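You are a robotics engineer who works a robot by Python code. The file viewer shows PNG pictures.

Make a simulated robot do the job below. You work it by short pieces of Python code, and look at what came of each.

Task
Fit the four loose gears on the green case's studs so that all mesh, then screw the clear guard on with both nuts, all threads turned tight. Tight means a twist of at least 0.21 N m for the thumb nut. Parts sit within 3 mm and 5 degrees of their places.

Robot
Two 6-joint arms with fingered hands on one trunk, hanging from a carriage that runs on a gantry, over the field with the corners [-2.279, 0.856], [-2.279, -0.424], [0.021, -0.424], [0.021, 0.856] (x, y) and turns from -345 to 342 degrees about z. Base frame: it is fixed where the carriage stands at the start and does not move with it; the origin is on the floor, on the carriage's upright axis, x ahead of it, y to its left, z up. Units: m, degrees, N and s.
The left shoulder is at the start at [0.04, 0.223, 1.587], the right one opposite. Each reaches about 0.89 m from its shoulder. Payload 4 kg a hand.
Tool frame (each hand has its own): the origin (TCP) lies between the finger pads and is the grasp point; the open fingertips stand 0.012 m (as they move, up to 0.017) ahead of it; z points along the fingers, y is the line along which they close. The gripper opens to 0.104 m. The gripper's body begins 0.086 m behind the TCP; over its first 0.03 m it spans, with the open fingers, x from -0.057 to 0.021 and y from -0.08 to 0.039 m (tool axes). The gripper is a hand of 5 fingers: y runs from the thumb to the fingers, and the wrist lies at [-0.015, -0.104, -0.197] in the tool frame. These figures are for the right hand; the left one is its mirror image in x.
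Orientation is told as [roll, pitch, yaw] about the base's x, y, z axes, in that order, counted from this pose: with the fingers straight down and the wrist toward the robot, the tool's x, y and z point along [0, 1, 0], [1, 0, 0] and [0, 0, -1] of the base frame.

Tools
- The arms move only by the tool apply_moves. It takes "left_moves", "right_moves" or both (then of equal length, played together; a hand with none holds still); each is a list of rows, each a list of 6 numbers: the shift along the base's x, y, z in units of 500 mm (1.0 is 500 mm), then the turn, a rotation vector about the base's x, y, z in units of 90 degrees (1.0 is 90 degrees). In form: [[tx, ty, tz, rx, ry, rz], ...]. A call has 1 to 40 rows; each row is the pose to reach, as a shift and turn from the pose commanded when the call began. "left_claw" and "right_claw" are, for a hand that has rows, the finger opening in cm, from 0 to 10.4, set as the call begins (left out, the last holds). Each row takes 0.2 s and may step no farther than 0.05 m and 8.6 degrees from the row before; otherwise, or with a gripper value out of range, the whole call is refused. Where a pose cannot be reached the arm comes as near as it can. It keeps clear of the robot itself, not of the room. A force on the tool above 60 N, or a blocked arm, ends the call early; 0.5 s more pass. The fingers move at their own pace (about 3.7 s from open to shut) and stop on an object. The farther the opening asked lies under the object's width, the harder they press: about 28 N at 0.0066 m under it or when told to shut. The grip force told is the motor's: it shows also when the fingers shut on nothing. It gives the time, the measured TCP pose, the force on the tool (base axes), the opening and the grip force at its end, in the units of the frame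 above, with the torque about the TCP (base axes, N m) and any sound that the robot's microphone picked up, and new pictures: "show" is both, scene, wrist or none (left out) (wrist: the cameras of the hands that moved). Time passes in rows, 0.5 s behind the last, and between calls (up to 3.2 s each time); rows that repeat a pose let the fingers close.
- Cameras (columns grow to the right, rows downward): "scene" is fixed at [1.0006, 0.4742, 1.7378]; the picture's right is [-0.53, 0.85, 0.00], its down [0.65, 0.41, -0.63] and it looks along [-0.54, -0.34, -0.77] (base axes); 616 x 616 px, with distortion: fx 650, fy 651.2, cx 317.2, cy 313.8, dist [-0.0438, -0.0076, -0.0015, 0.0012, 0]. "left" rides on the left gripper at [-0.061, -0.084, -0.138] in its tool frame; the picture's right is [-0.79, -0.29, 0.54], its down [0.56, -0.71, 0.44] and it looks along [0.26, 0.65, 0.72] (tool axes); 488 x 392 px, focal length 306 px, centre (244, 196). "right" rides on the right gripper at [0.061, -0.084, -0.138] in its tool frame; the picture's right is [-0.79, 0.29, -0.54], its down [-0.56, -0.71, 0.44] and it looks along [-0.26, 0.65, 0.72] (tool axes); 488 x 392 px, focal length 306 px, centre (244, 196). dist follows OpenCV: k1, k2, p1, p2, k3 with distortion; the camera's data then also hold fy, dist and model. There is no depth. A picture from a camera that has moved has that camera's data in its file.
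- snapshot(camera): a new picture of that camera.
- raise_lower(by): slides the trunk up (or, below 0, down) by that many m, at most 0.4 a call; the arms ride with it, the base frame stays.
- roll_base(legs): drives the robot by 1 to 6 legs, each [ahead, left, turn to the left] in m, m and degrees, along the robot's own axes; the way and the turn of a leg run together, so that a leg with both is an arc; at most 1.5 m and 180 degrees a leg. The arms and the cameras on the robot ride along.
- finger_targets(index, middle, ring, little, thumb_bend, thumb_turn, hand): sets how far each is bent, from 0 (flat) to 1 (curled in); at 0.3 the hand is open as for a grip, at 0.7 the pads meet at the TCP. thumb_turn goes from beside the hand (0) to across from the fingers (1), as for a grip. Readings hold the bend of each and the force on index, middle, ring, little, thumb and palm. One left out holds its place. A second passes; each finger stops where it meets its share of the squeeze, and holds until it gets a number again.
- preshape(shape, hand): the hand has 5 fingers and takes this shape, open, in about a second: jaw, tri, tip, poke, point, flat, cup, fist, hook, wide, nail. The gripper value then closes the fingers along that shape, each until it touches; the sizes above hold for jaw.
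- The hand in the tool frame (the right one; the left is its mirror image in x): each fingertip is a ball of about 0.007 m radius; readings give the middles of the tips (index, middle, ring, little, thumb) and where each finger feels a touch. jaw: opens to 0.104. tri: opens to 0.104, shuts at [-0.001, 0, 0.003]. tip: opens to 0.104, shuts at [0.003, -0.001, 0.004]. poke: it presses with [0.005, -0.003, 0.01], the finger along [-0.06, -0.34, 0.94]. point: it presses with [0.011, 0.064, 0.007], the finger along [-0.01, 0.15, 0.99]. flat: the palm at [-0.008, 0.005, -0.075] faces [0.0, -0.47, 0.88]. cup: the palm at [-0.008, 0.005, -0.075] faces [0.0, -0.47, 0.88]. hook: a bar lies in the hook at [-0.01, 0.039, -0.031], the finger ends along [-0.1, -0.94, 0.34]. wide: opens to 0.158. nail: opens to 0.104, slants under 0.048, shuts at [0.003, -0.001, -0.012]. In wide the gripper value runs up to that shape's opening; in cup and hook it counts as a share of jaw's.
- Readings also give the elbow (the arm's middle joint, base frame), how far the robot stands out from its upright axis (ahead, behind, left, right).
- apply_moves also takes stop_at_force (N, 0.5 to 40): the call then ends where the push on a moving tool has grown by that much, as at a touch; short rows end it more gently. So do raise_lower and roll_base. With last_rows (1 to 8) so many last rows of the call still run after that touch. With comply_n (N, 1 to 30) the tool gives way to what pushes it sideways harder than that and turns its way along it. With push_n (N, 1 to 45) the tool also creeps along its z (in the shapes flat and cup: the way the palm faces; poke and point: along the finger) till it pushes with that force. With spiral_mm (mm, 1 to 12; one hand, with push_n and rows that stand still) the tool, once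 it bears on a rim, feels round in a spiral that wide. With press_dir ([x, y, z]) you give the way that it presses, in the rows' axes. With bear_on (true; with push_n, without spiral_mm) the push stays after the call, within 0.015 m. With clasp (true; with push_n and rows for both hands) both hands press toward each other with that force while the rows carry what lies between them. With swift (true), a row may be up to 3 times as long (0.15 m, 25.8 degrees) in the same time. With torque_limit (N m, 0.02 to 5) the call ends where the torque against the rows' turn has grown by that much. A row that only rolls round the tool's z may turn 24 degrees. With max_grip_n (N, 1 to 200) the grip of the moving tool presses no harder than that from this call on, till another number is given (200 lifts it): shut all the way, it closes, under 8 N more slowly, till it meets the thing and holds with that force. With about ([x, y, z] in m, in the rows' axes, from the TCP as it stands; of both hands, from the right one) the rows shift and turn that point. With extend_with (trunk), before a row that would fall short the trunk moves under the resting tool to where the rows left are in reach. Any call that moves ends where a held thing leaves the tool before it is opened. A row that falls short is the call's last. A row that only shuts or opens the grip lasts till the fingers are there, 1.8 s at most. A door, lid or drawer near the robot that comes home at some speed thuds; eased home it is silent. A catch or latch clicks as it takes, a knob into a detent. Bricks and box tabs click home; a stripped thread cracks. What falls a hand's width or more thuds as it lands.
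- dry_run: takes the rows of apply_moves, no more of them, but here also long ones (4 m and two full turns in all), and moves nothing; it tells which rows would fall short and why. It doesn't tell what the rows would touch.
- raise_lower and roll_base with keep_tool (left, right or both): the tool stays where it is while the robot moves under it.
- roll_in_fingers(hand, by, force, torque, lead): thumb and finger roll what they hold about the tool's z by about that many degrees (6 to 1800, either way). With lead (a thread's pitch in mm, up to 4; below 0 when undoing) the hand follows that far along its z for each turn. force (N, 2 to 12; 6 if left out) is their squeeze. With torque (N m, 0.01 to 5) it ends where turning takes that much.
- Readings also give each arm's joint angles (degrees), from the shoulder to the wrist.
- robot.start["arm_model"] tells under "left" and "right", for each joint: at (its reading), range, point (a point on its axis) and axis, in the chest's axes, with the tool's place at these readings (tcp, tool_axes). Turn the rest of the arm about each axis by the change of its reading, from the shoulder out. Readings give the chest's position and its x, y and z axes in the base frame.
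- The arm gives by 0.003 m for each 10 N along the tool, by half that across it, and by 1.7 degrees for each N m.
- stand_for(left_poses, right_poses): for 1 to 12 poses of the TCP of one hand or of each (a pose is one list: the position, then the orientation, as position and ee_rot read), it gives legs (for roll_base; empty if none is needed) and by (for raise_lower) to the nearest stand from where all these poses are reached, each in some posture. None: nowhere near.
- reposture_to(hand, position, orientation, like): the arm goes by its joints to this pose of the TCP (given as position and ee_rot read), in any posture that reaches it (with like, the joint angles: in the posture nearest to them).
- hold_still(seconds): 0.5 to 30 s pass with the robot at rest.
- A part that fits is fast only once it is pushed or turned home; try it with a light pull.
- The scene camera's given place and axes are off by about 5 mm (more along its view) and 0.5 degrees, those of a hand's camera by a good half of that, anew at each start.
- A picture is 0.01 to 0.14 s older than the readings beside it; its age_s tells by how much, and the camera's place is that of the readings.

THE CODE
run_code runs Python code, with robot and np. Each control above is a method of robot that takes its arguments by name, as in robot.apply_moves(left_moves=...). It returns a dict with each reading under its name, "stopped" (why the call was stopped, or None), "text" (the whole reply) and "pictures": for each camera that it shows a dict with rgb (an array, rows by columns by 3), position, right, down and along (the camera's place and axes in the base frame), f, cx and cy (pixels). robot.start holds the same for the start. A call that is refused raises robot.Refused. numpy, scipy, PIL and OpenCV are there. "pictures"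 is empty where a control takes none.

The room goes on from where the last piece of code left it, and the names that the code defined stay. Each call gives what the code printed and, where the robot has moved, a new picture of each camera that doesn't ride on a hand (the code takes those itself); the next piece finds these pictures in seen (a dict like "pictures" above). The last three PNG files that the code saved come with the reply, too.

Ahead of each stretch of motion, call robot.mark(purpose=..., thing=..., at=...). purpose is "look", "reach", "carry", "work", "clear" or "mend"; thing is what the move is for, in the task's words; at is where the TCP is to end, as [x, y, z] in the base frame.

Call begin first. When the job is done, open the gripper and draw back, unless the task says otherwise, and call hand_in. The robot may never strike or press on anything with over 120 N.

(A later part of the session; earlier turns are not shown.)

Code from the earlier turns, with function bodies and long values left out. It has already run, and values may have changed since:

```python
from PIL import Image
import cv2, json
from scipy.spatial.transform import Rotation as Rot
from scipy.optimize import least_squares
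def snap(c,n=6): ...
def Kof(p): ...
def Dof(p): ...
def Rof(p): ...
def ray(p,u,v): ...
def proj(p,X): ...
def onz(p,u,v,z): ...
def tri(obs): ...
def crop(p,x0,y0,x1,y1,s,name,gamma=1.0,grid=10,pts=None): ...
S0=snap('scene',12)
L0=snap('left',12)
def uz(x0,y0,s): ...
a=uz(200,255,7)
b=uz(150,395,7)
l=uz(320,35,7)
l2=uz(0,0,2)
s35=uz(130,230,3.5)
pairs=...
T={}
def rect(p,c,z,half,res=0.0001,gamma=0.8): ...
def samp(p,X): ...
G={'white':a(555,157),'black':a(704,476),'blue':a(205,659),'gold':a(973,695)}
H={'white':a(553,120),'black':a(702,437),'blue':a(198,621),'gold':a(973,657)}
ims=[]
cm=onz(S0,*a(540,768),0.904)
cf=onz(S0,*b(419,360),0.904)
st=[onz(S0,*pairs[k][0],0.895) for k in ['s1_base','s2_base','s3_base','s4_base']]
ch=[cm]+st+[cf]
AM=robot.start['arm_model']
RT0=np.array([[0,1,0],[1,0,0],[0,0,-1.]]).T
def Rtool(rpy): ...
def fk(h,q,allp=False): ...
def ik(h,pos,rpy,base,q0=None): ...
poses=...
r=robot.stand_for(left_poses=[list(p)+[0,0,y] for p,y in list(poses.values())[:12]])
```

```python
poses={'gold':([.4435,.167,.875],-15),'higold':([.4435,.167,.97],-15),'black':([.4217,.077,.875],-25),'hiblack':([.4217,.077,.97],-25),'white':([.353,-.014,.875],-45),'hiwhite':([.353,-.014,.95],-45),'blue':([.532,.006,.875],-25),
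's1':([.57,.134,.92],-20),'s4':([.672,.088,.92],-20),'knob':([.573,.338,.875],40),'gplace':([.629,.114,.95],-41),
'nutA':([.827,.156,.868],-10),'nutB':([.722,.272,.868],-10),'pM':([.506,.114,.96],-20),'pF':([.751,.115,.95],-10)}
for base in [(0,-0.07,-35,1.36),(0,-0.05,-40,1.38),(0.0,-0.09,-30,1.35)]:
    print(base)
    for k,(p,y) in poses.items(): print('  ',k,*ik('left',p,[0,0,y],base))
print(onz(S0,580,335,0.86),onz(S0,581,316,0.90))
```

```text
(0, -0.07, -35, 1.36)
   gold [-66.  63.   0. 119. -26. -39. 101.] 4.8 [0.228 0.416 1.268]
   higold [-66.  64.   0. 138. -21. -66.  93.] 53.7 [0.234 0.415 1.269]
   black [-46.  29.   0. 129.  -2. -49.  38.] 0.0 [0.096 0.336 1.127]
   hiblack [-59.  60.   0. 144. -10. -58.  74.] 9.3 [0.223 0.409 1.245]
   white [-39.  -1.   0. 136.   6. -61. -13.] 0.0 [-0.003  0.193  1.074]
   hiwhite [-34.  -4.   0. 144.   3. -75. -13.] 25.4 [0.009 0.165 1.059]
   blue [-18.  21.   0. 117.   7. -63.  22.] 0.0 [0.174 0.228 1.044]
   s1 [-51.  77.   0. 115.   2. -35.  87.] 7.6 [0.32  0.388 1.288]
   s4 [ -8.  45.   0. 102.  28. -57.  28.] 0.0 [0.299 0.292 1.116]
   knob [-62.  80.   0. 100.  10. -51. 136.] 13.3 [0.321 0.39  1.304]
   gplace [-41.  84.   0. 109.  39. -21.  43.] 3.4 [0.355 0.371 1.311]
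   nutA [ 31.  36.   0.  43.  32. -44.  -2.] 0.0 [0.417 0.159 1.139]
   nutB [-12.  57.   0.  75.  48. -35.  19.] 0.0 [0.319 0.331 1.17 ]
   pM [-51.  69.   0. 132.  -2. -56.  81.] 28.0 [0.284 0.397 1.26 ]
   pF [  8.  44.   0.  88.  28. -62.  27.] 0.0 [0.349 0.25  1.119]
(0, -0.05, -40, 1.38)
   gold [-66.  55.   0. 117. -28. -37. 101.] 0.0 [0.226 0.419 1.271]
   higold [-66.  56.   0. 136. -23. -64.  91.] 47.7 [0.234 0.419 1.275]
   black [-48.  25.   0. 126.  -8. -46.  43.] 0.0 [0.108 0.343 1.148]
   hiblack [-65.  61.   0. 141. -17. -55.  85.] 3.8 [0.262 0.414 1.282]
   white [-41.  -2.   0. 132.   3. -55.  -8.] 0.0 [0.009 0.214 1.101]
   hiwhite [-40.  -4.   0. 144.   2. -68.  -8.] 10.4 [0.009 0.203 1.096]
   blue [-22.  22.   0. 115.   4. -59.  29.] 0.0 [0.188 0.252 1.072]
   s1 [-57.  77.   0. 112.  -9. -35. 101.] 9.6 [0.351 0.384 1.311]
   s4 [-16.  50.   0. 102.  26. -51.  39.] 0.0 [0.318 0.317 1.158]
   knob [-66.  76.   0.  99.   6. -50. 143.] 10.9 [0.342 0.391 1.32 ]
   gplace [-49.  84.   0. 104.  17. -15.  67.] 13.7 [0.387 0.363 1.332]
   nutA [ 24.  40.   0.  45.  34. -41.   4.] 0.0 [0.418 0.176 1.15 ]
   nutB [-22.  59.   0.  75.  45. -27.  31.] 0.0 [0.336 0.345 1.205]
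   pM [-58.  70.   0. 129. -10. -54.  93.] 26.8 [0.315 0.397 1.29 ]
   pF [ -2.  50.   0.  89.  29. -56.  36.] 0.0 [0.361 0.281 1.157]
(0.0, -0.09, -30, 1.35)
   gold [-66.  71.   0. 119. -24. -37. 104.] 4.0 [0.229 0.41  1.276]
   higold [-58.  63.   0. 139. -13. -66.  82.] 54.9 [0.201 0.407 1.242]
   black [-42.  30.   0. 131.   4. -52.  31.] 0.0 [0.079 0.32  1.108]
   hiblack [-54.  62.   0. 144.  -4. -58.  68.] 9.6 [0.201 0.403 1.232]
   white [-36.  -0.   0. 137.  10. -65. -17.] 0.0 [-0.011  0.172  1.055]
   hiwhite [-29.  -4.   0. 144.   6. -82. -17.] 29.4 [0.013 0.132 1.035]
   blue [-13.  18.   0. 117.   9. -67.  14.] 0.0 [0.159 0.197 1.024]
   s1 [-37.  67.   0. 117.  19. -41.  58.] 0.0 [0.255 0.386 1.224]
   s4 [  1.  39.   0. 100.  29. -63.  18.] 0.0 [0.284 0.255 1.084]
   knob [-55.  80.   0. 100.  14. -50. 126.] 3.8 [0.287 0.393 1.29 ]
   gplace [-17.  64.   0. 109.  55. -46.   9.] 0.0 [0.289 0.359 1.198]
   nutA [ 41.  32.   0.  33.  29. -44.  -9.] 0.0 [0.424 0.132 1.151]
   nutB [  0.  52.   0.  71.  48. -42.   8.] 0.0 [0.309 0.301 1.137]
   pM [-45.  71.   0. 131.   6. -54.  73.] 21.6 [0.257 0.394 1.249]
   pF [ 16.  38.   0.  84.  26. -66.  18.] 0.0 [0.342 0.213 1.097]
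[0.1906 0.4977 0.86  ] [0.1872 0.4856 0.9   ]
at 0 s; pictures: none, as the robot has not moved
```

```python
p1={'gold':([.4435,.167,.875],0),'higold':([.4435,.167,.98],0),'black':([.4217,.077,.875],-10),'hiblack':([.4217,.077,.98],-10),'white':([.353,-.014,.875],-20),'hiwhite':([.353,-.014,.97],-20),'blue':([.532,.006,.875],-10),
's1':([.57,.134,.92],0),'s4':([.672,.088,.92],-10)}
p2={'s4hi':([.672,.088,1.0],-10),'knob':([.573,.338,.875],45),'knobhi':([.573,.338,1.0],45),'gplace':([.629,.114,.95],-36),'gplacehi':([.629,.114,1.0],-36),
'nutA':([.827,.156,.868],-10),'nutB':([.722,.272,.868],-10),'pM':([.506,.114,.96],-20),'pMhi':([.506,.114,1.02],-20),'pF':([.751,.115,.95],-10)}
for base in [(0,-0.10,-5,1.35),(0,-0.09,-10,1.36)]:
    print(base)
    for k,(p,y) in p1.items(): print('  ',k,*ik('left',p,[0,0,y],base))
for base in [(0,0.10,-40,1.35),(0,0.13,-45,1.35)]:
    print(base)
    for k,(p,y) in p2.items(): print('  ',k,*ik('left',p,[0,0,y],base))
print('table edge',onz(S0,0,535,0.85),onz(S0,205,313,0.85),onz(S0,340,177,0.85),onz(S0,541,615,0.85))
```

```text
(0, -0.1, -5, 1.35)
   gold [-11.   6.   0. 117.   1. -70.   8.] 0.0 [0.03  0.159 1.008]
   higold [ -4.   9.   0. 131.   4. -91.  10.] 0.0 [0.071 0.172 1.009]
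   black [-11. -13.   0. 119.  -6. -71. -12.] 0.0 [0.017 0.047 1.015]
   hiblack [ -3. -17.   0. 133. -10. -92. -16.] 0.0 [0.065 0.014 1.021]
   white [-19. -23.   0. 125.   2. -73. -30.] 33.4 [-0.029 -0.009  1.041]
   hiwhite [-12. -23.   0. 139.   3. -95. -27.] 49.1 [ 0.013 -0.012  1.034]
   blue [  7. -19.   0.  97. -15. -67.  -8.] 0.0 [0.122 0.001 1.031]
   s1 [ 13.   1.   0. 100.  -3. -76.   5.] 0.0 [0.166 0.113 1.022]
   s4 [ 31.  -2.   0.  74.   1. -68.  -5.] 0.0 [0.26  0.089 1.07 ]
(0, -0.09, -10, 1.36)
   gold [-16.  11.   0. 118.   1. -66.  16.] 0.0 [0.026 0.198 1.027]
   higold [-11.  16.   0. 134.   5. -86.  20.] 0.0 [0.061 0.225 1.03 ]
   black [-15.  -9.   0. 121.  -6. -68.  -5.] 0.0 [0.011 0.081 1.024]
   hiblack [ -7. -13.   0. 135.  -9. -90.  -9.] 0.0 [0.052 0.051 1.023]
   white [-22. -23.   0. 126.  -1. -69. -26.] 26.5 [-0.036  0.006  1.056]
   hiwhite [-15. -23.   0. 140.   0. -91. -24.] 42.5 [ 0.001 -0.     1.046]
   blue [  5. -15.   0.  99. -14. -66.  -2.] 0.0 [0.12  0.026 1.031]
   s1 [  8.   6.   0. 103.  -1. -75.  11.] 0.0 [0.163 0.144 1.026]
   s4 [ 27.   3.   0.  79.   3. -68.  -1.] 0.0 [0.259 0.108 1.066]
(0, 0.1, -40, 1.35)
   s4hi [ 14.  21.   0. 107.   3. -89.  31.] 0.0 [0.337 0.27  1.046]
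   knob [-29.  45.   0. 113.   3. -87. 106.] 0.0 [0.261 0.49  1.122]
   knobhi [ -33.   71.    0.  130.   23. -104.  124.] 29.1 [0.355 0.517 1.238]
   gplace [ -2.  35.   0. 114.  25. -72.  18.] 0.0 [0.314 0.383 1.066]
   gplacehi [ -0.  41.   0. 120.  30. -78.  23.] 0.0 [0.339 0.398 1.088]
   nutA [ 31.  27.   0.  51.  12. -50.  18.] 0.0 [0.416 0.244 1.104]
   nutB [ -7.  46.   0.  88.  24. -50.  38.] 0.0 [0.333 0.433 1.108]
   pM [-13.  12.   0. 133.  -4. -86.  25.] 0.0 [0.183 0.328 1.015]
   pMhi [  -7.   14.    0.  141.   -1. -100.   26.] 0.0 [0.223 0.316 1.015]
   pF [ 19.  26.   0.  87.   8. -74.  28.] 0.0 [0.372 0.277 1.068]
(0, 0.13, -45, 1.35)
   s4hi [ 11.  25.   0. 109.   4. -90.  38.] 0.0 [0.355 0.3   1.051]
   knob [-35.  49.   0. 116.   6. -88. 115.] 0.0 [0.296 0.516 1.146]
   knobhi [ -35.   69.    0.  131.   22. -108.  129.] 37.7 [0.382 0.519 1.233]
   gplace [ -7.  39.   0. 116.  24. -70.  27.] 0.0 [0.339 0.415 1.083]
   gplacehi [ -6.  47.   0. 122.  30. -74.  33.] 0.0 [0.369 0.435 1.115]
   nutA [ 26.  30.   0.  56.  13. -52.  24.] 0.0 [0.421 0.27  1.097]
   nutB [-15.  51.   0.  91.  22. -48.  50.] 0.0 [0.355 0.467 1.132]
   pM [-14.  13.   0. 134.  -6. -87.  30.] 0.0 [0.201 0.352 1.017]
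   pMhi [  -8.   16.    0.  141.   -3. -100.   31.] 0.0 [0.24  0.338 1.018]
   pF [ 15.  30.   0.  89.   9. -74.  35.] 0.0 [0.386 0.306 1.072]
table edge [ 0.9591 -0.0773  0.85  ] [ 0.4865 -0.0825  0.85  ] [ 0.0362 -0.0724  0.85  ] [0.6565 0.6005 0.85  ]
at 0 s; pictures: none, as the robot has not moved
```

```python
base=(0,-0.2,0,1.366)
for k,(p,y) in p1.items(): print('  ',k,*ik('left',p,[0,0,5],base))
def show(r):
    global last
    last=r
    print('t',r['time'],'stopped:',r['stopped'],'| pos',r['left_position'],'rot',r['left_ee_rot'],'F',r['left_ft_force'],'T',r['left_ft_torque'],'open',r['left_opening'],'grip',r['left_grip_force'],'ff',r['left_finger forces'])
    ex={k:v for k,v in r.items() if k not in robot.start}
    if ex: print('   ',ex)
    return r
robot.mark(purpose='reach',thing='gold gear',at=[0.4435,0.168,0.875])
r=show(robot.roll_base(legs=[[0,-0.2,0]]))
print(r['text'])
L1=snap('left',8); L1['r']=r
crop(L1,0,0,488,392,3,'l.png',0.8,grid=20)
```

```text
gold [ -8.  19.   0. 109.  12. -64.  12.] 0.0 [0.024 0.134 1.039]
   higold [ -5.  27.   0. 124.  17. -80.  20.] 0.0 [0.043 0.18  1.058]
   black [-10.  -1.   0. 114.  -4. -67.   5.] 0.0 [0.011 0.019 1.022]
   hiblack [ -3.  -1.   0. 129.  -4. -88.   4.] 0.0 [0.049 0.018 1.021]
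   white [-21. -23.   0. 122. -15. -62.  -8.] 7.6 [-0.044 -0.111  1.059]
   hiwhite [-14. -23.   0. 136. -13. -85. -12.] 24.3 [-0.005 -0.111  1.051]
   blue [  8. -12.   0.  93. -15. -64.   5.] 0.0 [ 0.119 -0.048  1.037]
   s1 [ 16.   9.   0.  92.   5. -71.   5.] 0.0 [0.162 0.075 1.047]
   s4 [ 34.   1.   0.  65.  -2. -62.   5.] 0.0 [0.258 0.029 1.098]
t 1.9 stopped: None | pos [0.4437, 0.1635, 1.1742] rot [0.0, 0.0, -0.1] F [-0.1, 0.6, -0.1] T [0.04, 0.0, -0.02] open 0.1034 grip 0.0 ff [0.1, 0.1, 0.1, 0.0, 0.0, 0.0]
time: 1.9
left_position: [0.4437, 0.1635, 1.1742]
left_ee_rot: [0.0, 0.0, -0.1]
left_ft_force: [-0.1, 0.6, -0.1]
left_ft_torque: [0.04, 0.0, -0.02]
left_opening: 0.1034
left_grip_force: 0.0
left_shape: jaw
left_bend: [0.3, 0.3, 0.3, 0.3, 0.3, 0.98]
left_finger forces: [0.1, 0.1, 0.1, 0.0, 0.0, 0.0]
left_fingertips: [[-0.01, 0.0579, 0.0031], [0.01, 0.0589, 0.0045], [0.0306, 0.0588, -0.0002], [0.0555, 0.0553, -0.0179], [-0.0004, -0.0594, 0.0023]]
left_joint angles: [-7.0, 28.0, 0.0, 120.6, 20.6, -74.1, 14.4]
left_elbow: [0.0325, 0.1798, 1.2826]
right_position: [0.6122, -0.3139, 0.9802]
right_ee_rot: [0.0, -0.1, -0.1]
right_ft_force: [0.1, -0.3, 0.6]
right_ft_torque: [-0.04, -0.03, -0.01]
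right_opening: 0.1038
right_grip_force: 0.0
right_shape: jaw
right_bend: [0.3, 0.3, 0.3, 0.3, 0.3, 0.98]
right_finger forces: [0.1, 0.0, 0.1, 0.1, 0.0, 0.0]
right_fingertips: [[0.0107, 0.058, 0.0027], [-0.0092, 0.0595, 0.0041], [-0.0313, 0.059, 0.0005], [-0.0548, 0.0553, -0.0183], [-0.0001, -0.059, 0.0016]]
right_joint angles: [28.1, -15.1, 0.0, 38.1, -28.7, -32.2, 22.5]
right_elbow: [0.2239, -0.3373, 1.3058]
trunk travel left (down, up): [-0.76, 0.04]
robot x, y, heading: [0.0019, -0.2029, -0.3]
stands out: [0.689, 0.094, 0.456, 0.291]
chest position: [-0.0004, -0.2036, 1.5872]
chest axes: [[1.0, -0.003, 0.0], [0.003, 1.0, -0.0001], [0.0, 0.0001, 1.0]]
at 2 s; pictures: scene, l.png
```

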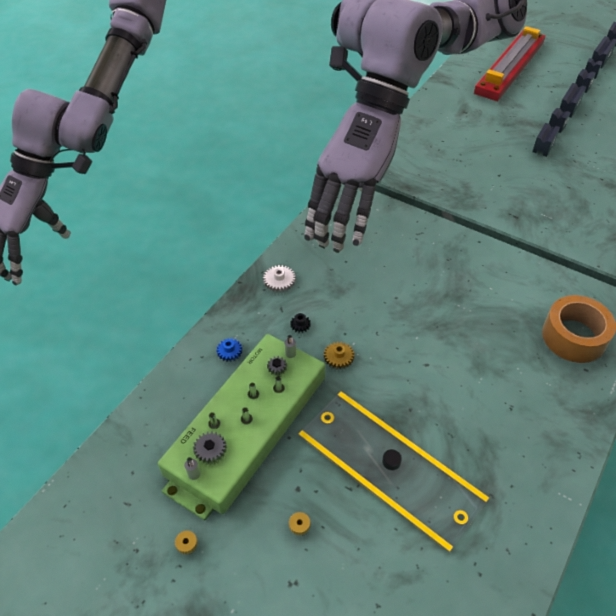

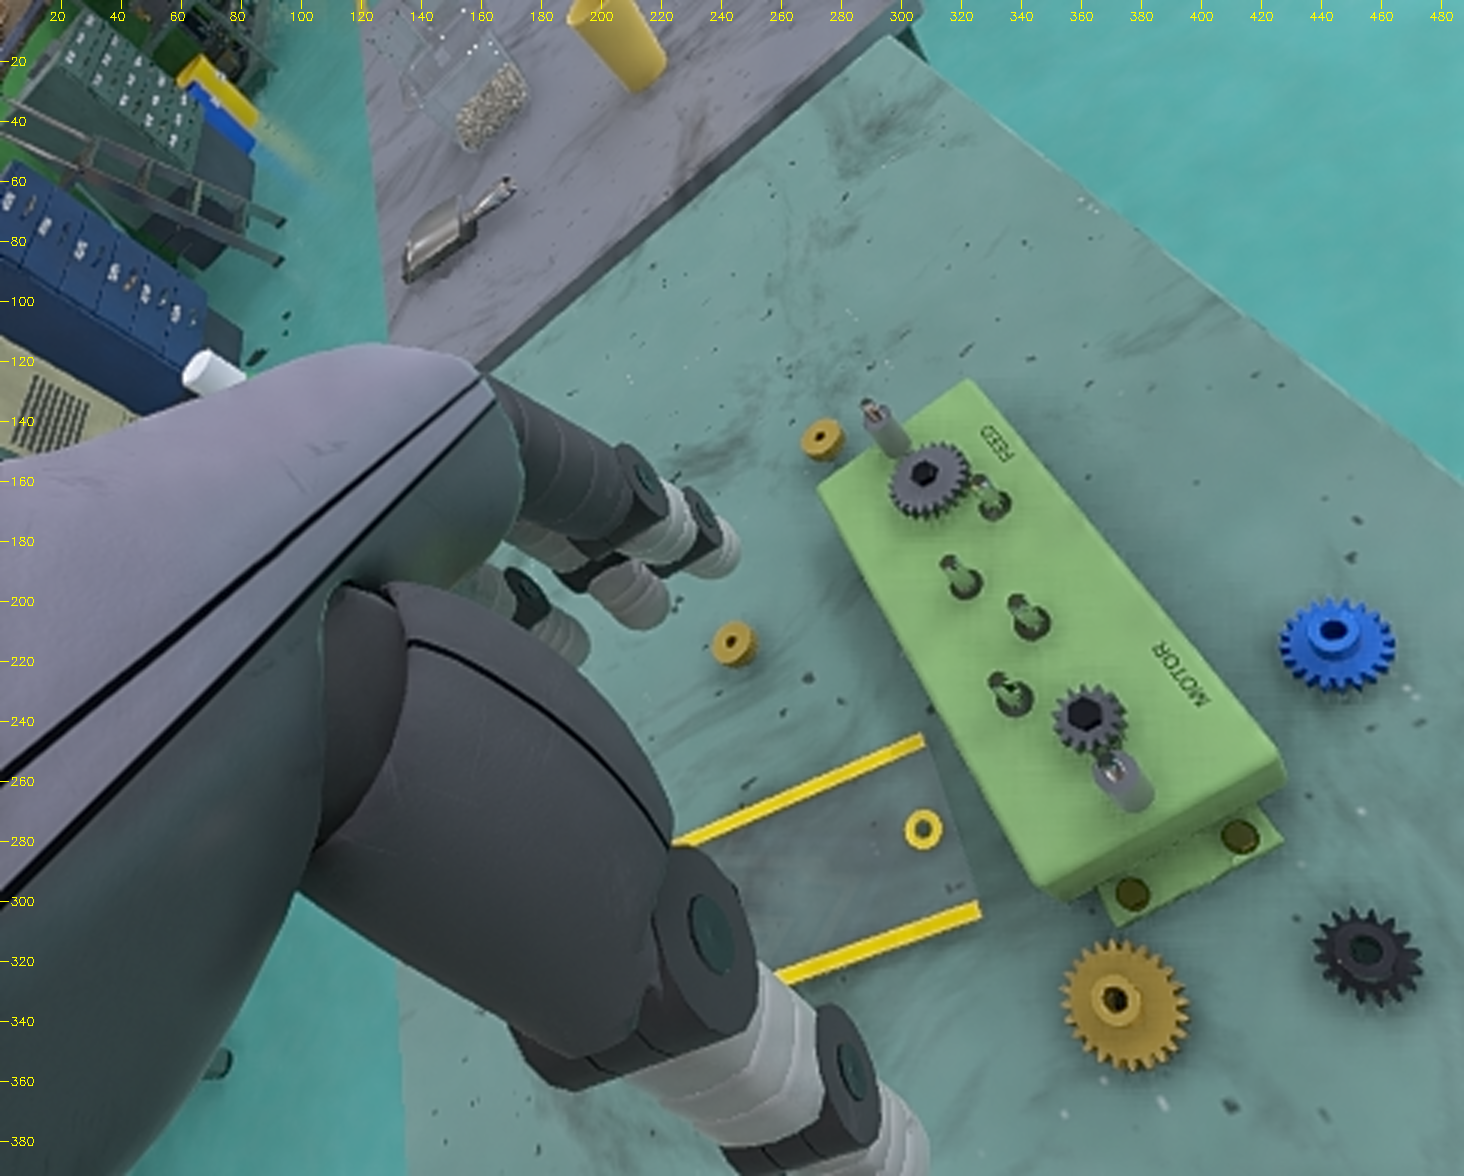

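```python
r=show(robot.preshape(shape='tri',hand='left')); print(r['left_fingertips'],r['left_bend'])
r=show(robot.raise_lower(by=-0.21)); print(r['chest position'])
L2=snap('left',8); L2['r']=r
crop(L2,0,0,488,392,3,'l.png',0.8,grid=20)
```

```text
t 2.8 stopped: None | pos [0.4437, 0.1632, 1.1742] rot [0.0, 0.0, -0.1] F [0.3, -1.0, -0.1] T [-0.01, 0.0, 0.0] open 0.1037 grip 0.1 ff [0.1, 0.0, 0.0, 0.1, 0.1, 0.1]
[[-0.01, 0.0579, 0.0031], [0.01, 0.0589, 0.0045], [0.0264, -0.0074, -0.0534], [0.0418, -0.0104, -0.0559], [-0.0004, -0.0594, 0.0023]] [0.3, 0.3, 0.93, 0.92, 0.3, 0.98]
t 5.8 stopped: None | pos [0.4448, 0.1638, 0.9661] rot [0.0, 0.0, -0.1] F [0.4, -0.3, 0.1] T [-0.01, 0.01, 0.01] open 0.1037 grip 0.1 ff [0.0, 0.0, 0.0, 0.1, 0.0, 0.0]
[-0.0002, -0.2048, 1.3768]
at 6 s; pictures: scene, l.png
```

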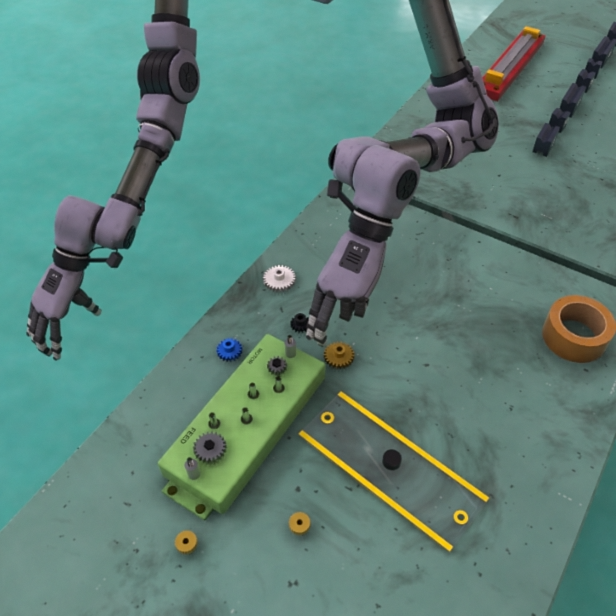

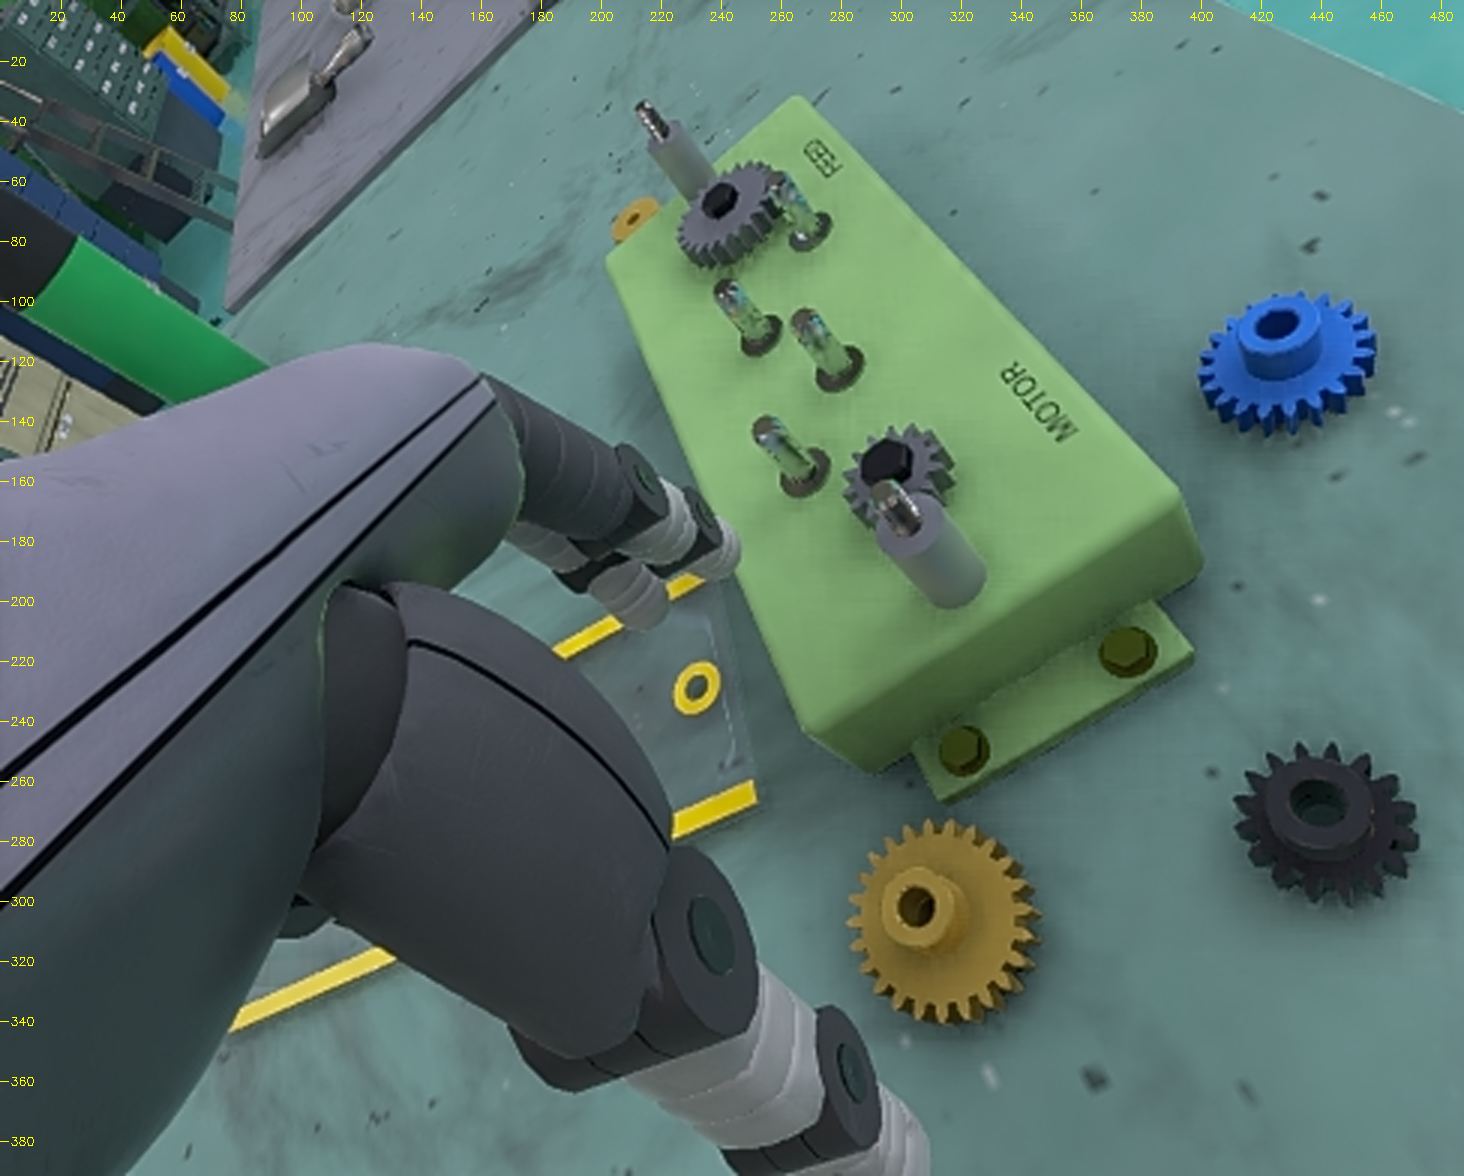

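```python
z3=uz(0,0,3)
L0['r']=robot.start
FR={'S0':S0,'L0':L0,'L1':L1,'L2':L2}
OBS={k:{} for k in FR}
for k,(s,l_) in pairs.items():
    if 'corner' in k: continue
    OBS['S0'][k]=s; OBS['L0'][k]=l_
OBS['S0'].update({'postM_top':a(628,571),'motorhex':a(537,752),**{k+'_bore':H[k] for k in ('blue','gold','black')}})
OBS['L1']={k:z3(*v) for k,v in dict(nutA=(820,437),nutB=(731,642),postF_top=(868,404),feedhex=(923,471),s4_base=(994,504),s3_base=(965,583),s2_base=(1031,622),s1_base=(1014,697),s4_top=(979,483),s3_top=(949,563),s2_top=(1016,602),s1_top=(997,680),ring1=(923,829),motorhex=(1083,713),postM_top=(1105,760),boltL=(1132,893),boltR=(1240,836),blue_bore=(1333,629),gold_bore=(1114,999),black_bore=(1365,950),speck2=(808,678),speck3=(773,717)).items()}
OBS['L2']={k:z3(*v) for k,v in dict(nutA=(633,218),postF_top=(642,106),s4_base=(810,231),s3_base=(761,335),s2_base=(840,368),s1_base=(805,472),ring1=(697,687),blue_bore=(1276,324),gold_bore=(915,906),black_bore=(1318,801),boltL=(962,749),boltR=(1128,650),postM_top=(886,491),s1_top=(766,427),s2_top=(803,318),s3_top=(726,288)).items()}
def adj(p,d):
    # d: rotvec(3, camera axes), shift(3, camera axes)
    q=dict(p); R=Rof(p); R2=R@Rot.from_rotvec(d[:3]).as_matrix()
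    q['position']=np.array(p['position'])+R@d[3:]; q['right'],q['down'],q['along']=R2.T; return q
def bundle(FR,OBS,verbose=True):
    fn=list(FR); names=sorted({k for f in fn for k in OBS[f] if sum(k in OBS[g] for g in fn)>=2})
    X0=np.array([tri([(FR[f],*OBS[f][k]) for f in fn if k in OBS[f]])[0] for k in names])
    ix={k:i for i,k in enumerate(names)}; tb=np.array([k.startswith(('speck','t_')) for k in names])
    ob={f:(np.array([ix[k] for k in OBS[f] if k in ix]),np.array([OBS[f][k] for k in OBS[f] if k in ix]),np.array([0.15 if k.startswith('t_') else 0.45 for k in OBS[f] if k in ix])) for f in fn}
    nf=len(fn)
    def cams(x): return {f:adj(FR[f],x[7+6*i:13+6*i]+(x[:6] if f[0]=='L' else 0)) for i,f in enumerate(fn)}
    def res(x):
        C=cams(x); X=x[7+6*nf:].reshape(-1,3); o=[x[:3]/np.radians(.25),x[3:6]/.002,(X[tb,2]-x[6])/.0001]
        for i,f in enumerate(fn):
            d=x[7+6*i:13+6*i]
            o+=[d[:3]/np.radians(.4 if f[0]=='S' else .08),d[3:]/(.005 if f[0]=='S' else .0007)]
            I,uv,sg=ob[f]; e=(proj(C[f],X[I])-uv)/sg[:,None]; n=np.linalg.norm(e,axis=1,keepdims=True)
            o.append((e/(1+(n/3)**2)**.25).ravel())
        return np.concatenate(o)
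    x0=np.r_[np.zeros(6),.85,np.zeros(6*nf),X0.ravel()]
    s=least_squares(res,x0,x_scale=.001,max_nfev=25); x=s.x; C=cams(x); X=dict(zip(names,x[7+6*nf:].reshape(-1,3)))
    if verbose:
        sd=np.sqrt(np.diag(np.linalg.inv(s.jac.T@s.jac)))
        print('handeye',np.degrees(x[:3]),x[3:6],'sd',np.degrees(sd[:3]),sd[3:6],'table',x[6],sd[6])
        for i,f in enumerate(fn):
            I,uv,sg=ob[f]; e=proj(C[f],x[7+6*nf:].reshape(-1,3)[I])-uv
            print(f,len(I),np.degrees(x[7+6*i:10+6*i]),x[10+6*i:13+6*i],'med',np.median(np.linalg.norm(e,axis=1)).round(2))
    return C,X,x[:6],x[6]
C,X,HE,ZT=bundle(FR,OBS)
from scipy import ndimage as ndi
def blobs(p,mask=None):
    a_=p['rgbf']; g=a_.mean(2); med=np.stack([ndi.median_filter(a_[...,c],15) for c in range(3)],2); bg=med.mean(2)
    rg=med[...,0]/med[...,1]; bgr=med[...,2]/med[...,1]
    tab=(rg>.62)&(rg<.87)&(bgr>.88)&(bgr<1.12)&(bg>70)
    sm=ndi.gaussian_filter(a_,(1,1,0)); ok=(sm[...,0]/(sm[...,1]+1)<.93)&(sm[...,2]/(sm[...,1]+1)>.85)&(sm[...,2]/(sm[...,1]+1)<1.2)
    tab=ndi.binary_erosion(tab&ok,iterations=4)
    d=ndi.gaussian_filter((g-bg)/(bg+1),.6); out=[]
    for sg in (1,-1):
        lab,n=ndi.label(sg*d>.05)
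        for i,sl in enumerate(ndi.find_objects(lab)):
            m=lab[sl]==i+1
            if m.sum()<3 or m.sum()>150 or not tab[sl][m].all(): continue
            w=sg*d[sl]*m
            if w.max()<.10: continue
            w=np.clip(w-.35*w.max(),0,None); cy,cx=ndi.center_of_mass(w); out.append((cx+sl[1].start,cy+sl[0].start,sg))
    return np.array(out)
def match_table(C,tol=0.0022):
    cl=[]
    for f in FR:
        for k in [k for k in OBS[f] if k.startswith('t_')]: del OBS[f][k]
        if 'bl' not in FR[f]: FR[f]['bl']=blobs(FR[f])
        for u,v,sg in FR[f]['bl']:
            P_=onz(C[f],u,v,ZT)
            if not(.1<P_[0]<1.0 and -.07<P_[1]<.58): continue
            c=[c for c in cl if c['s']==sg and f not in c['o'] and np.linalg.norm(c['p']-P_)<tol]
            if c: c[0]['o'][f]=(u,v)
            else: cl.append(dict(p=P_,s=sg,o={f:(u,v)}))
    for i,c in enumerate(cl):
        if len(c['o'])>1:
            for f,uv in c['o'].items(): OBS[f]['t_%d_%d'%(c['s'],i)]=uv
match_table(C); C,X,HE,ZT=bundle(FR,OBS)
for k in X:
    if not k.startswith('t_'): print(k,X[k])
```

```text
handeye [-0.0184  0.1296 -0.185 ] [0.001  0.0005 0.0003] sd [0.1836 0.1709 0.1628] [0.0019 0.0019 0.0019] table 0.8506797110619069 0.002706096122366652
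S0 23 [-0.0634  0.1511 -0.1936] [ 0.0007 -0.0007 -0.0068] med 0.12
L0 18 [0.0383 0.0079 0.0105] [ 0.0002 -0.0003  0.0002] med 0.23
L1 22 [-0.018  -0.0091 -0.0142] [0.0002 0.0003 0.    ] med 0.28
L2 16 [-0.0221  0.0145 -0.0152] [-0.0003  0.0001 -0.0002] med 0.14
handeye [-0.0465  0.1001 -0.0899] [0.0013 0.0001 0.0002] sd [0.0953 0.0825 0.1167] [0.0019 0.0019 0.0019] table 0.8505915654117245 0.0022814116810644124
S0 79 [-0.0104  0.0065 -0.0748] [ 0.0037  0.0001 -0.0072] med 0.06
L0 69 [0.0726 0.012  0.0266] [ 0.0001 -0.0005  0.0001] med 0.09
L1 73 [-0.0476 -0.018  -0.0244] [0.0003 0.0002 0.0002] med 0.08
L2 55 [-0.0298  0.0163 -0.0114] [-0.0003  0.0003 -0.0003] med 0.06
black_bore [0.4186 0.0786 0.8728]
blue_bore [0.5304 0.008  0.8731]
boltL [0.4771 0.1424 0.8609]
boltR [0.4776 0.0903 0.8593]
feedhex [0.7092 0.113  0.9106]
gold_bore [0.4408 0.1705 0.8734]
motorhex [0.5391 0.1145 0.9101]
nutA [0.8276 0.1581 0.8672]
nutB [0.7219 0.2749 0.867 ]
postF_sh [0.7521 0.117  0.9247]
postF_top [0.7513 0.117  0.9393]
postM_top [0.5044 0.1161 0.9392]
ring1 [0.5534 0.2169 0.8554]
ring2 [0.5909 0.4615 0.8555]
s1_base [0.5693 0.1378 0.8956]
s1_top [0.5689 0.1375 0.9212]
s2_base [0.5991 0.1109 0.8957]
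s2_top [0.5988 0.1108 0.9215]
s3_base [0.64   0.1278 0.8958]
s3_top [0.64   0.1271 0.9208]
s4_base [0.6724 0.092  0.8957]
s4_top [0.6723 0.0919 0.921 ]
speck [0.613  0.1843 0.8506]
speck2 [0.6763 0.2421 0.8506]
speck3 [0.6653 0.2665 0.8506]
at 6 s; pictures: none, as the robot has not moved
```

```python
def TCP(r): return np.array(r['left_position']),Rtool(r['left_ee_rot'])
def mount(p):
    t,R=TCP(p['r']); return R.T@(p['position']-t),R.T@Rof(p)
for p in (L0,L1,L2): print(mount(p)[0],mount(p)[1].T.ravel())
def circ(c,r,n=72,R=np.eye(3)):
    th=np.linspace(0,2*np.pi,n,endpoint=False); return np.array(c)+np.stack([r*np.cos(th),r*np.sin(th),0*th],1)@R.T
def ball(p,c,r,n=40):
    d=c-p['position']; d/=np.linalg.norm(d); u=np.cross(d,[0,0,1.]); u/=np.linalg.norm(u); return circ(c,r,n,np.stack([u,np.cross(d,u),d],1))
t,R=TCP(L2['r']); cam=adj(L2,HE)
tips=[t+R@np.array(L2['r']['left_fingertips'][i]) for i in (0,1,4)]
pts=np.vstack([proj(cam,ball(cam,c,.007)) for c in tips])
A=crop(L2,190,150,260,220,9,None,.8,pts=pts)
S2=snap('scene',6); cs=dict(C['S0']); cs['rgbf']=S2['rgbf']
pts=np.vstack([proj(cs,ball(cs,c,.007)) for c in tips])
B=crop(S2,295,310,337,352,15,None,.8,pts=pts)
Image.fromarray(np.hstack([A,B])).save('s.png')
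c2=C['L2']
ims=[rect(c2,X['gold_bore'],0.8606,0.03,0.0001,.7),rect(c2,X['black_bore'],0.8606,0.03,0.0001,.5),rect(c2,X['blue_bore'],0.8606,0.03,0.0001,.7),rect(C['L1'],X['motorhex'],0.9056,0.03,0.0001,.7)]
for im,N in zip(ims,(24,16,20,14)):
    for rr in (N+2,N-2.5,9): cv2.circle(im,(300,300),int(rr*10),(255,0,0),1)
Image.fromarray(np.vstack([np.hstack(ims[:2]),np.hstack(ims[2:])])).save('l.png')
```

```text
[-0.061  -0.0847 -0.1363] [-0.789  -0.2876  0.5429  0.5575 -0.7065  0.4359  0.2582  0.6466  0.7178]
[-0.0598 -0.0829 -0.1383] [-0.7884 -0.2908  0.542   0.5595 -0.7052  0.4355  0.2556  0.6466  0.7187]
[-0.061  -0.0844 -0.1377] [-0.7887 -0.2897  0.5422  0.559  -0.7051  0.4363  0.2559  0.6472  0.7181]
at 6 s; pictures: s.png, l.png
```

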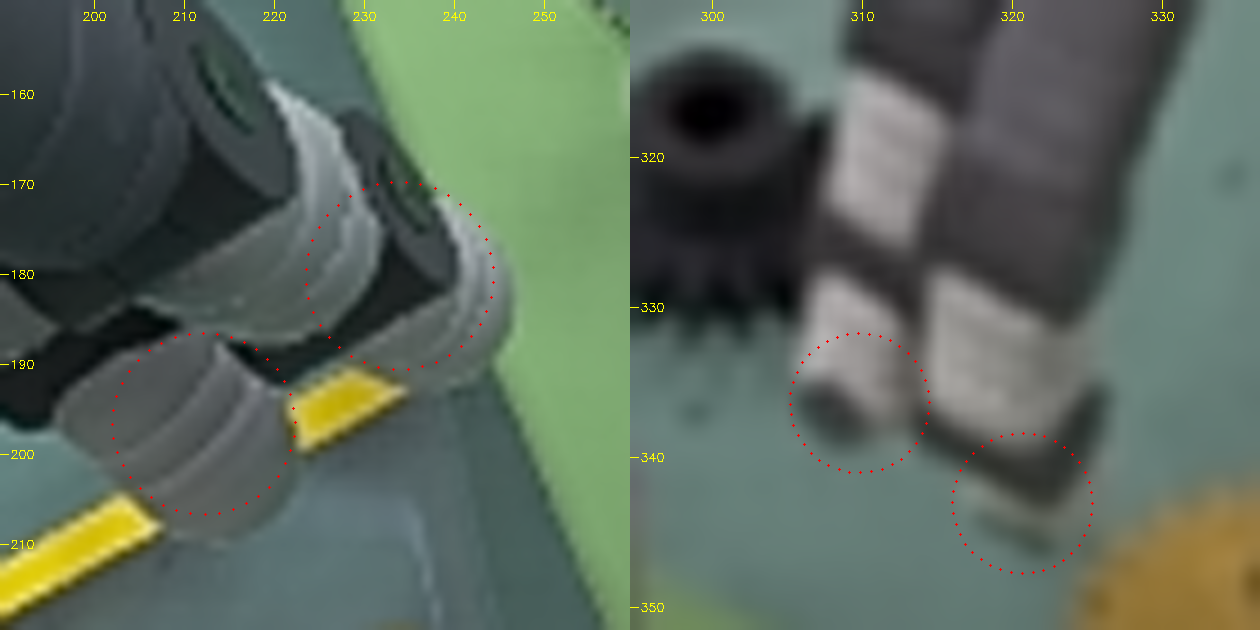

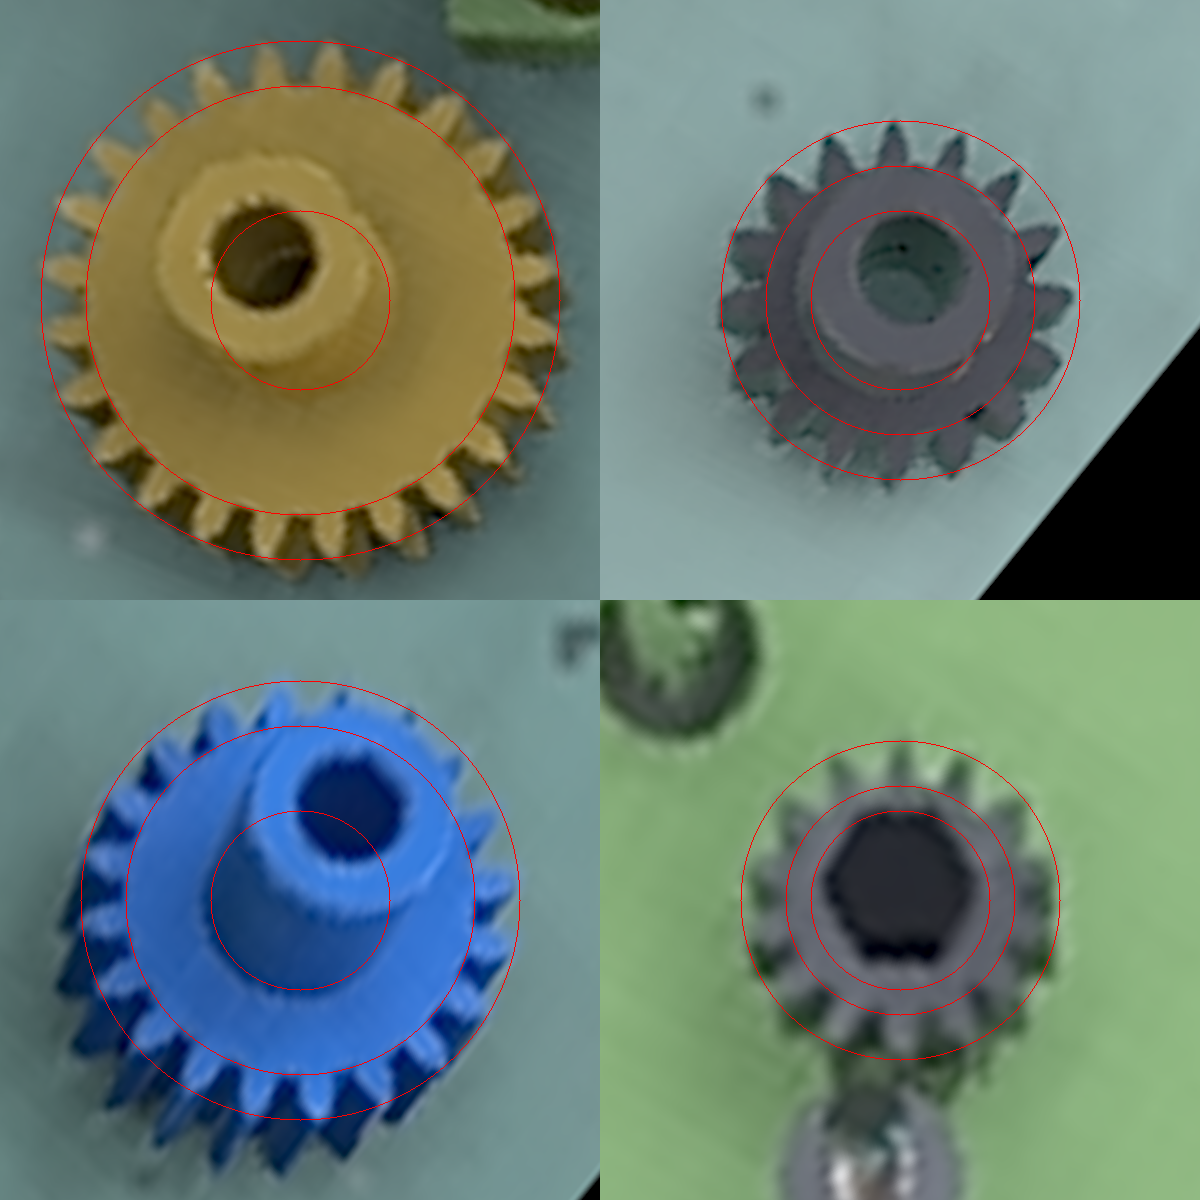

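```python
from scipy.interpolate import CubicSpline, PchipInterpolator
M_t=np.array([-0.0608,-0.084,-0.1376]); M_R=Rot.from_matrix([mount(p)[1] for p in (L0,L1,L2)]).mean().as_matrix()
def tcp_of(cam):
    # TCP pose from a true (located) camera pose
    Rn=Rof(cam)@Rot.from_rotvec(HE[:3]).as_matrix().T; pn=cam['position']-Rn@HE[3:]
    R=Rn@M_R.T; return pn-R@M_t,R
def rpy(R): return Rot.from_matrix(R@RT0.T).as_euler('xyz',degrees=True)
for f in ('L0','L1','L2'): t,R=tcp_of(C[f]); print(f,t,rpy(R),FR[f]['r']['left_position'])
def mkrows(way,rv=(0,0,0),n=None,v=0.12,blend=0.03):
    # way: list of shifts (m) from the present commanded pose; rounded corners, smooth timing
    W=np.vstack([np.zeros(3),np.atleast_2d(way)]); pts=[W[0]]
    for i in range(1,len(W)-1):
        d0=W[i-1]-W[i]; d1=W[i+1]-W[i]; l0=np.linalg.norm(d0); l1=np.linalg.norm(d1)
        A=W[i]+d0/l0*min(blend,l0*.5); B=W[i]+d1/l1*min(blend,l1*.5)
        for s in np.linspace(0,1,12): pts.append((1-s)**2*A+2*s*(1-s)*W[i]+s*s*B)
    pts.append(W[-1]); pts=np.array(pts); L=np.r_[0,np.cumsum(np.linalg.norm(np.diff(pts,axis=0),axis=1)+1e-12)]
    if n is None: n=int(max(3,np.ceil(L[-1]/v/.2)+2,np.ceil(np.linalg.norm(rv)/4.8)))
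    s=np.arange(1,n+1)/n; s=3*s**2-2*s**3
    P_=np.stack([np.interp(s*L[-1],L,pts[:,k]) for k in range(3)],1)
    return np.hstack([P_/.5,s[:,None]*np.array(rv,float)/90]).tolist()
def move(way,rv=(0,0,0),n=None,v=0.12,blend=0.03,hold=0,**kw):
    rows=mkrows(way,rv,n,v,blend); rows+= [rows[-1]]*hold
    return show(robot.apply_moves(left_moves=rows,**kw))
def look(name=None,n=6,box=(0,0,488,392),s=3):
    p=snap('left',n); p['r']=last
    if name: crop(p,*box,s,name,0.8,grid=20)
    return p
t,R=tcp_of(C['L2'])
tgt=np.r_[X['gold_bore'][:2],0.895]
r=move([tgt-t],n=13,left_claw=3.2)
print(r['left_fingertips'])
L3=look('l.png')
```

```text
L0 [0.4431 0.3684 1.1742] [0.0164 0.0295 0.0486] [0.4433, 0.3688, 1.1754]
L1 [0.4445 0.1643 1.1744] [-0.0001  0.0638 -0.1239] [0.4437, 0.1635, 1.1742]
L2 [0.4441 0.1638 0.9664] [-0.028   0.0138 -0.12  ] [0.4448, 0.1638, 0.9661]
t 8.7 stopped: None | pos [0.4414, 0.1695, 0.8919] rot [0.0, 0.0, -0.1] F [0.4, -0.6, 0.0] T [-0.03, 0.02, -0.04] open 0.0305 grip 0.0 ff [0.0, 0.0, 0.1, 0.1, 0.1, 0.1]
    {"left joints allow a turn about the tool's z of": [110.0, -120.0]}
[[-0.0077, 0.0228, 0.0039], [0.0097, 0.0225, 0.0041], [0.0259, -0.0071, -0.0552], [0.042, -0.0103, -0.062], [0.0002, -0.0234, 0.0024]]
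at 9 s; pictures: scene, l.png
```

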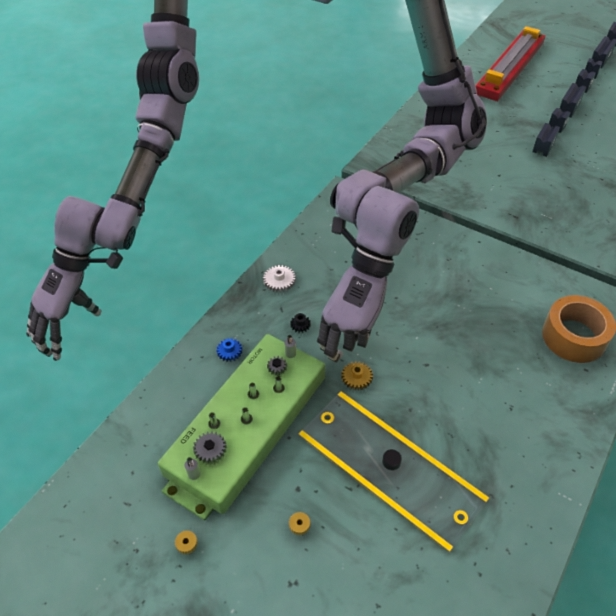

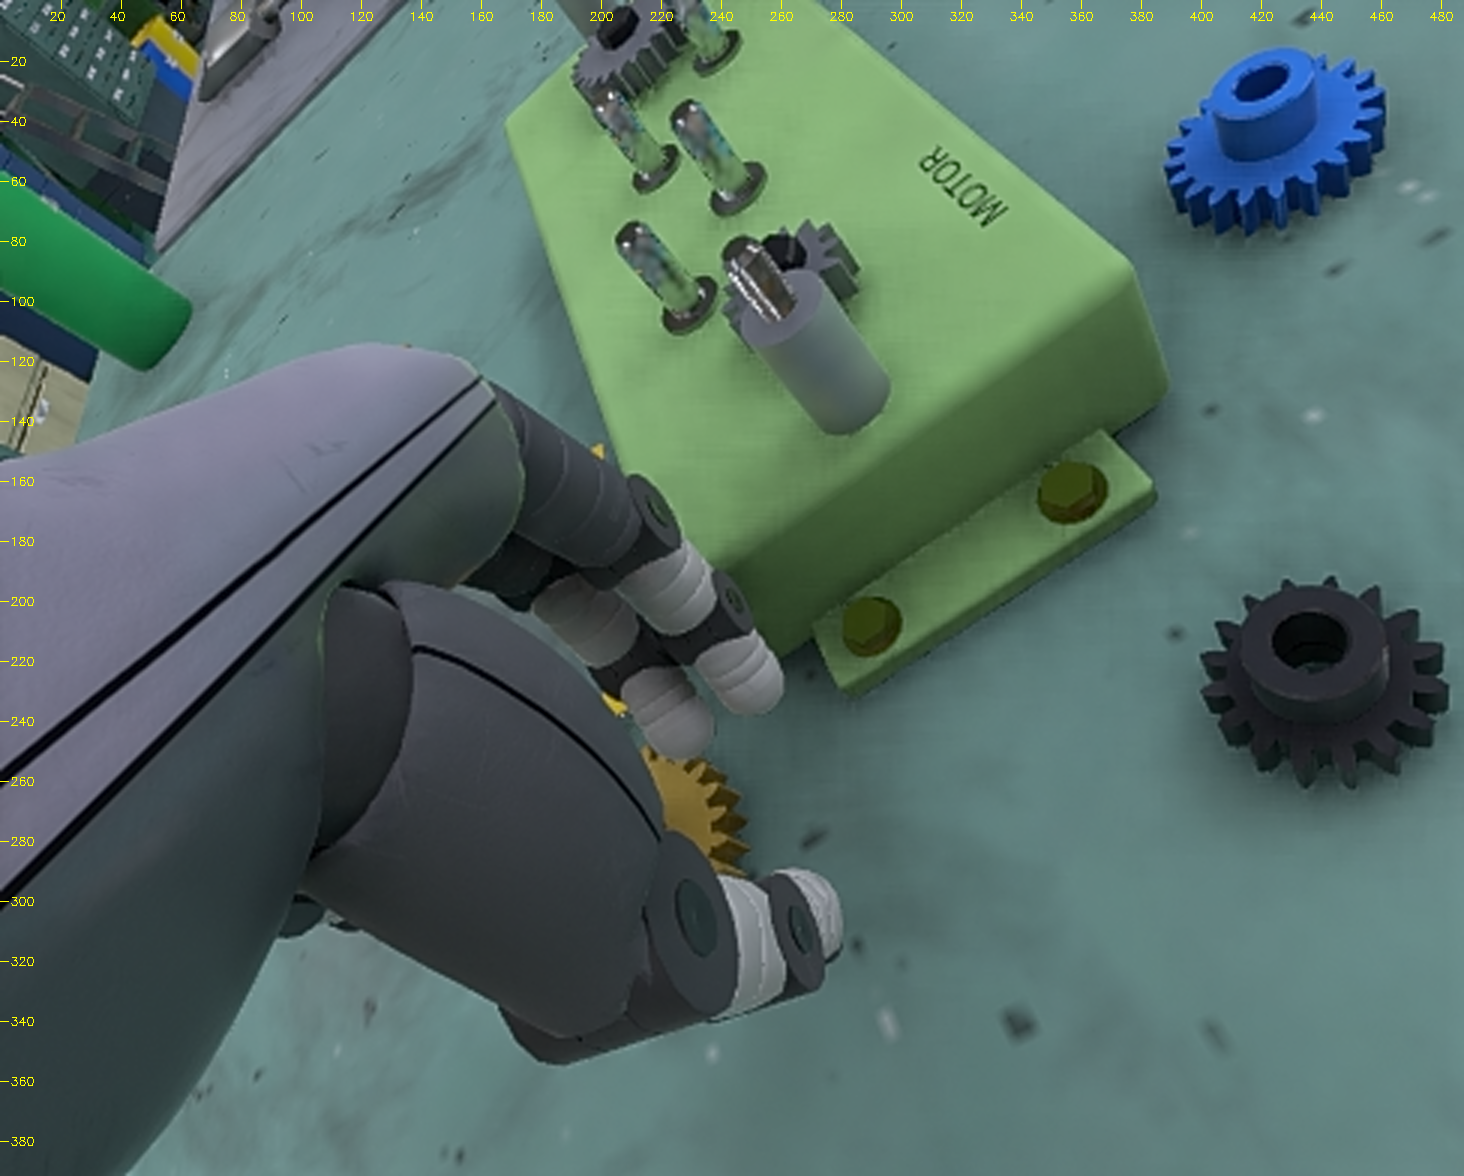

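```python
print(last['text'])
def scene(n=6):
    p=snap('scene',n); c=dict(C['S0']); c['rgbf']=p['rgbf']; c['rgb']=p['rgb']; return c
S3=scene()
d=np.abs(S3['rgbf']-S0['rgbf']*S3['rgbf'].mean()/S0['rgbf'].mean()).max(2)
Image.fromarray(np.clip(d*4,0,255).astype(np.uint8)).resize((924,924)).save('s2.png')
crop(S3,290,320,400,430,9,'s.png',.8)
FR['L3']=L3
OBS['L3']={k:z3(*v) for k,v in dict(blue_bore=(1261,80),black_bore=(1311,640),s1_base=(689,303),s2_base=(738,187),s3_base=(655,166)).items()}
C['L3']=adj(L3,HE); match_table(C,0.003); C,X,HE,ZT=bundle(FR,OBS)
t,R=tcp_of(C['L3']); print(t,rpy(R))
```

```text
time: 8.7
left_position: [0.4414, 0.1695, 0.8919]
left_ee_rot: [0.0, 0.0, -0.1]
left_ft_force: [0.4, -0.6, 0.0]
left_ft_torque: [-0.03, 0.02, -0.04]
left_opening: 0.0305
left_grip_force: 0.0
left_shape: tri
left_bend: [0.57, 0.58, 0.95, 0.96, 0.58, 1.0]
left_finger forces: [0.0, 0.0, 0.1, 0.1, 0.1, 0.1]
left_fingertips: [[-0.0077, 0.0228, 0.0039], [0.0097, 0.0225, 0.0041], [0.0259, -0.0071, -0.0552], [0.042, -0.0103, -0.062], [0.0002, -0.0234, 0.0024]]
left_joint angles: [-9.1, 23.5, 0.0, 110.3, 18.1, -63.0, 8.9]
left_elbow: [0.023, 0.1598, 1.0608]
right_position: [0.6119, -0.313, 0.7709]
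right_ee_rot: [0.0, -0.1, -0.1]
right_ft_force: [-0.1, -0.1, 0.5]
right_ft_torque: [0.02, -0.03, 0.01]
right_opening: 0.1038
right_grip_force: 0.0
right_shape: jaw
right_bend: [0.3, 0.3, 0.3, 0.3, 0.3, 0.98]
right_finger forces: [0.0, 0.1, 0.0, 0.1, 0.0, 0.0]
right_fingertips: [[0.0107, 0.058, 0.0027], [-0.0092, 0.0595, 0.0041], [-0.0313, 0.059, 0.0005], [-0.0548, 0.0553, -0.0183], [-0.0001, -0.059, 0.0016]]
right_joint angles: [28.2, -15.1, 0.0, 37.9, -28.8, -32.1, 22.6]
right_elbow: [0.2228, -0.3357, 1.0991]
left joints allow a turn about the tool's z of: [110.0, -120.0]
trunk travel left (down, up): [-0.55, 0.25]
robot x, y, heading: [0.0019, -0.2034, -0.3]
stands out: [0.689, 0.094, 0.438, 0.291]
chest position: [-0.0003, -0.2049, 1.3768]
chest axes: [[1.0, -0.003, 0.0], [0.003, 1.0, 0.0], [0.0, 0.0, 1.0]]
handeye [-0.0742  0.1173 -0.0788] [0.0015 0.0003 0.0002] sd [0.0911 0.0775 0.1132] [0.0019 0.0019 0.0019] table 0.8490462058105298 0.0020965687256674207
S0 80 [-0.027   0.0293 -0.0664] [ 0.0032  0.0005 -0.0088] med 0.06
L0 71 [0.0965 0.006  0.0304] [-0.0001 -0.0003  0.0002] med 0.1
L1 74 [-0.0195 -0.0199 -0.0243] [0.0006 0.0002 0.0002] med 0.09
L2 56 [ 0.0015  0.007  -0.0112] [0.0003 0.0005 0.0001] med 0.07
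L3 19 [-0.0861  0.0189 -0.0031] [-0.0006 -0.0004 -0.0004] med 0.08
[0.4412 0.1706 0.8934] [ 0.0159  0.0692 -0.1223]
at 9 s; pictures: s2.png, s.png
```

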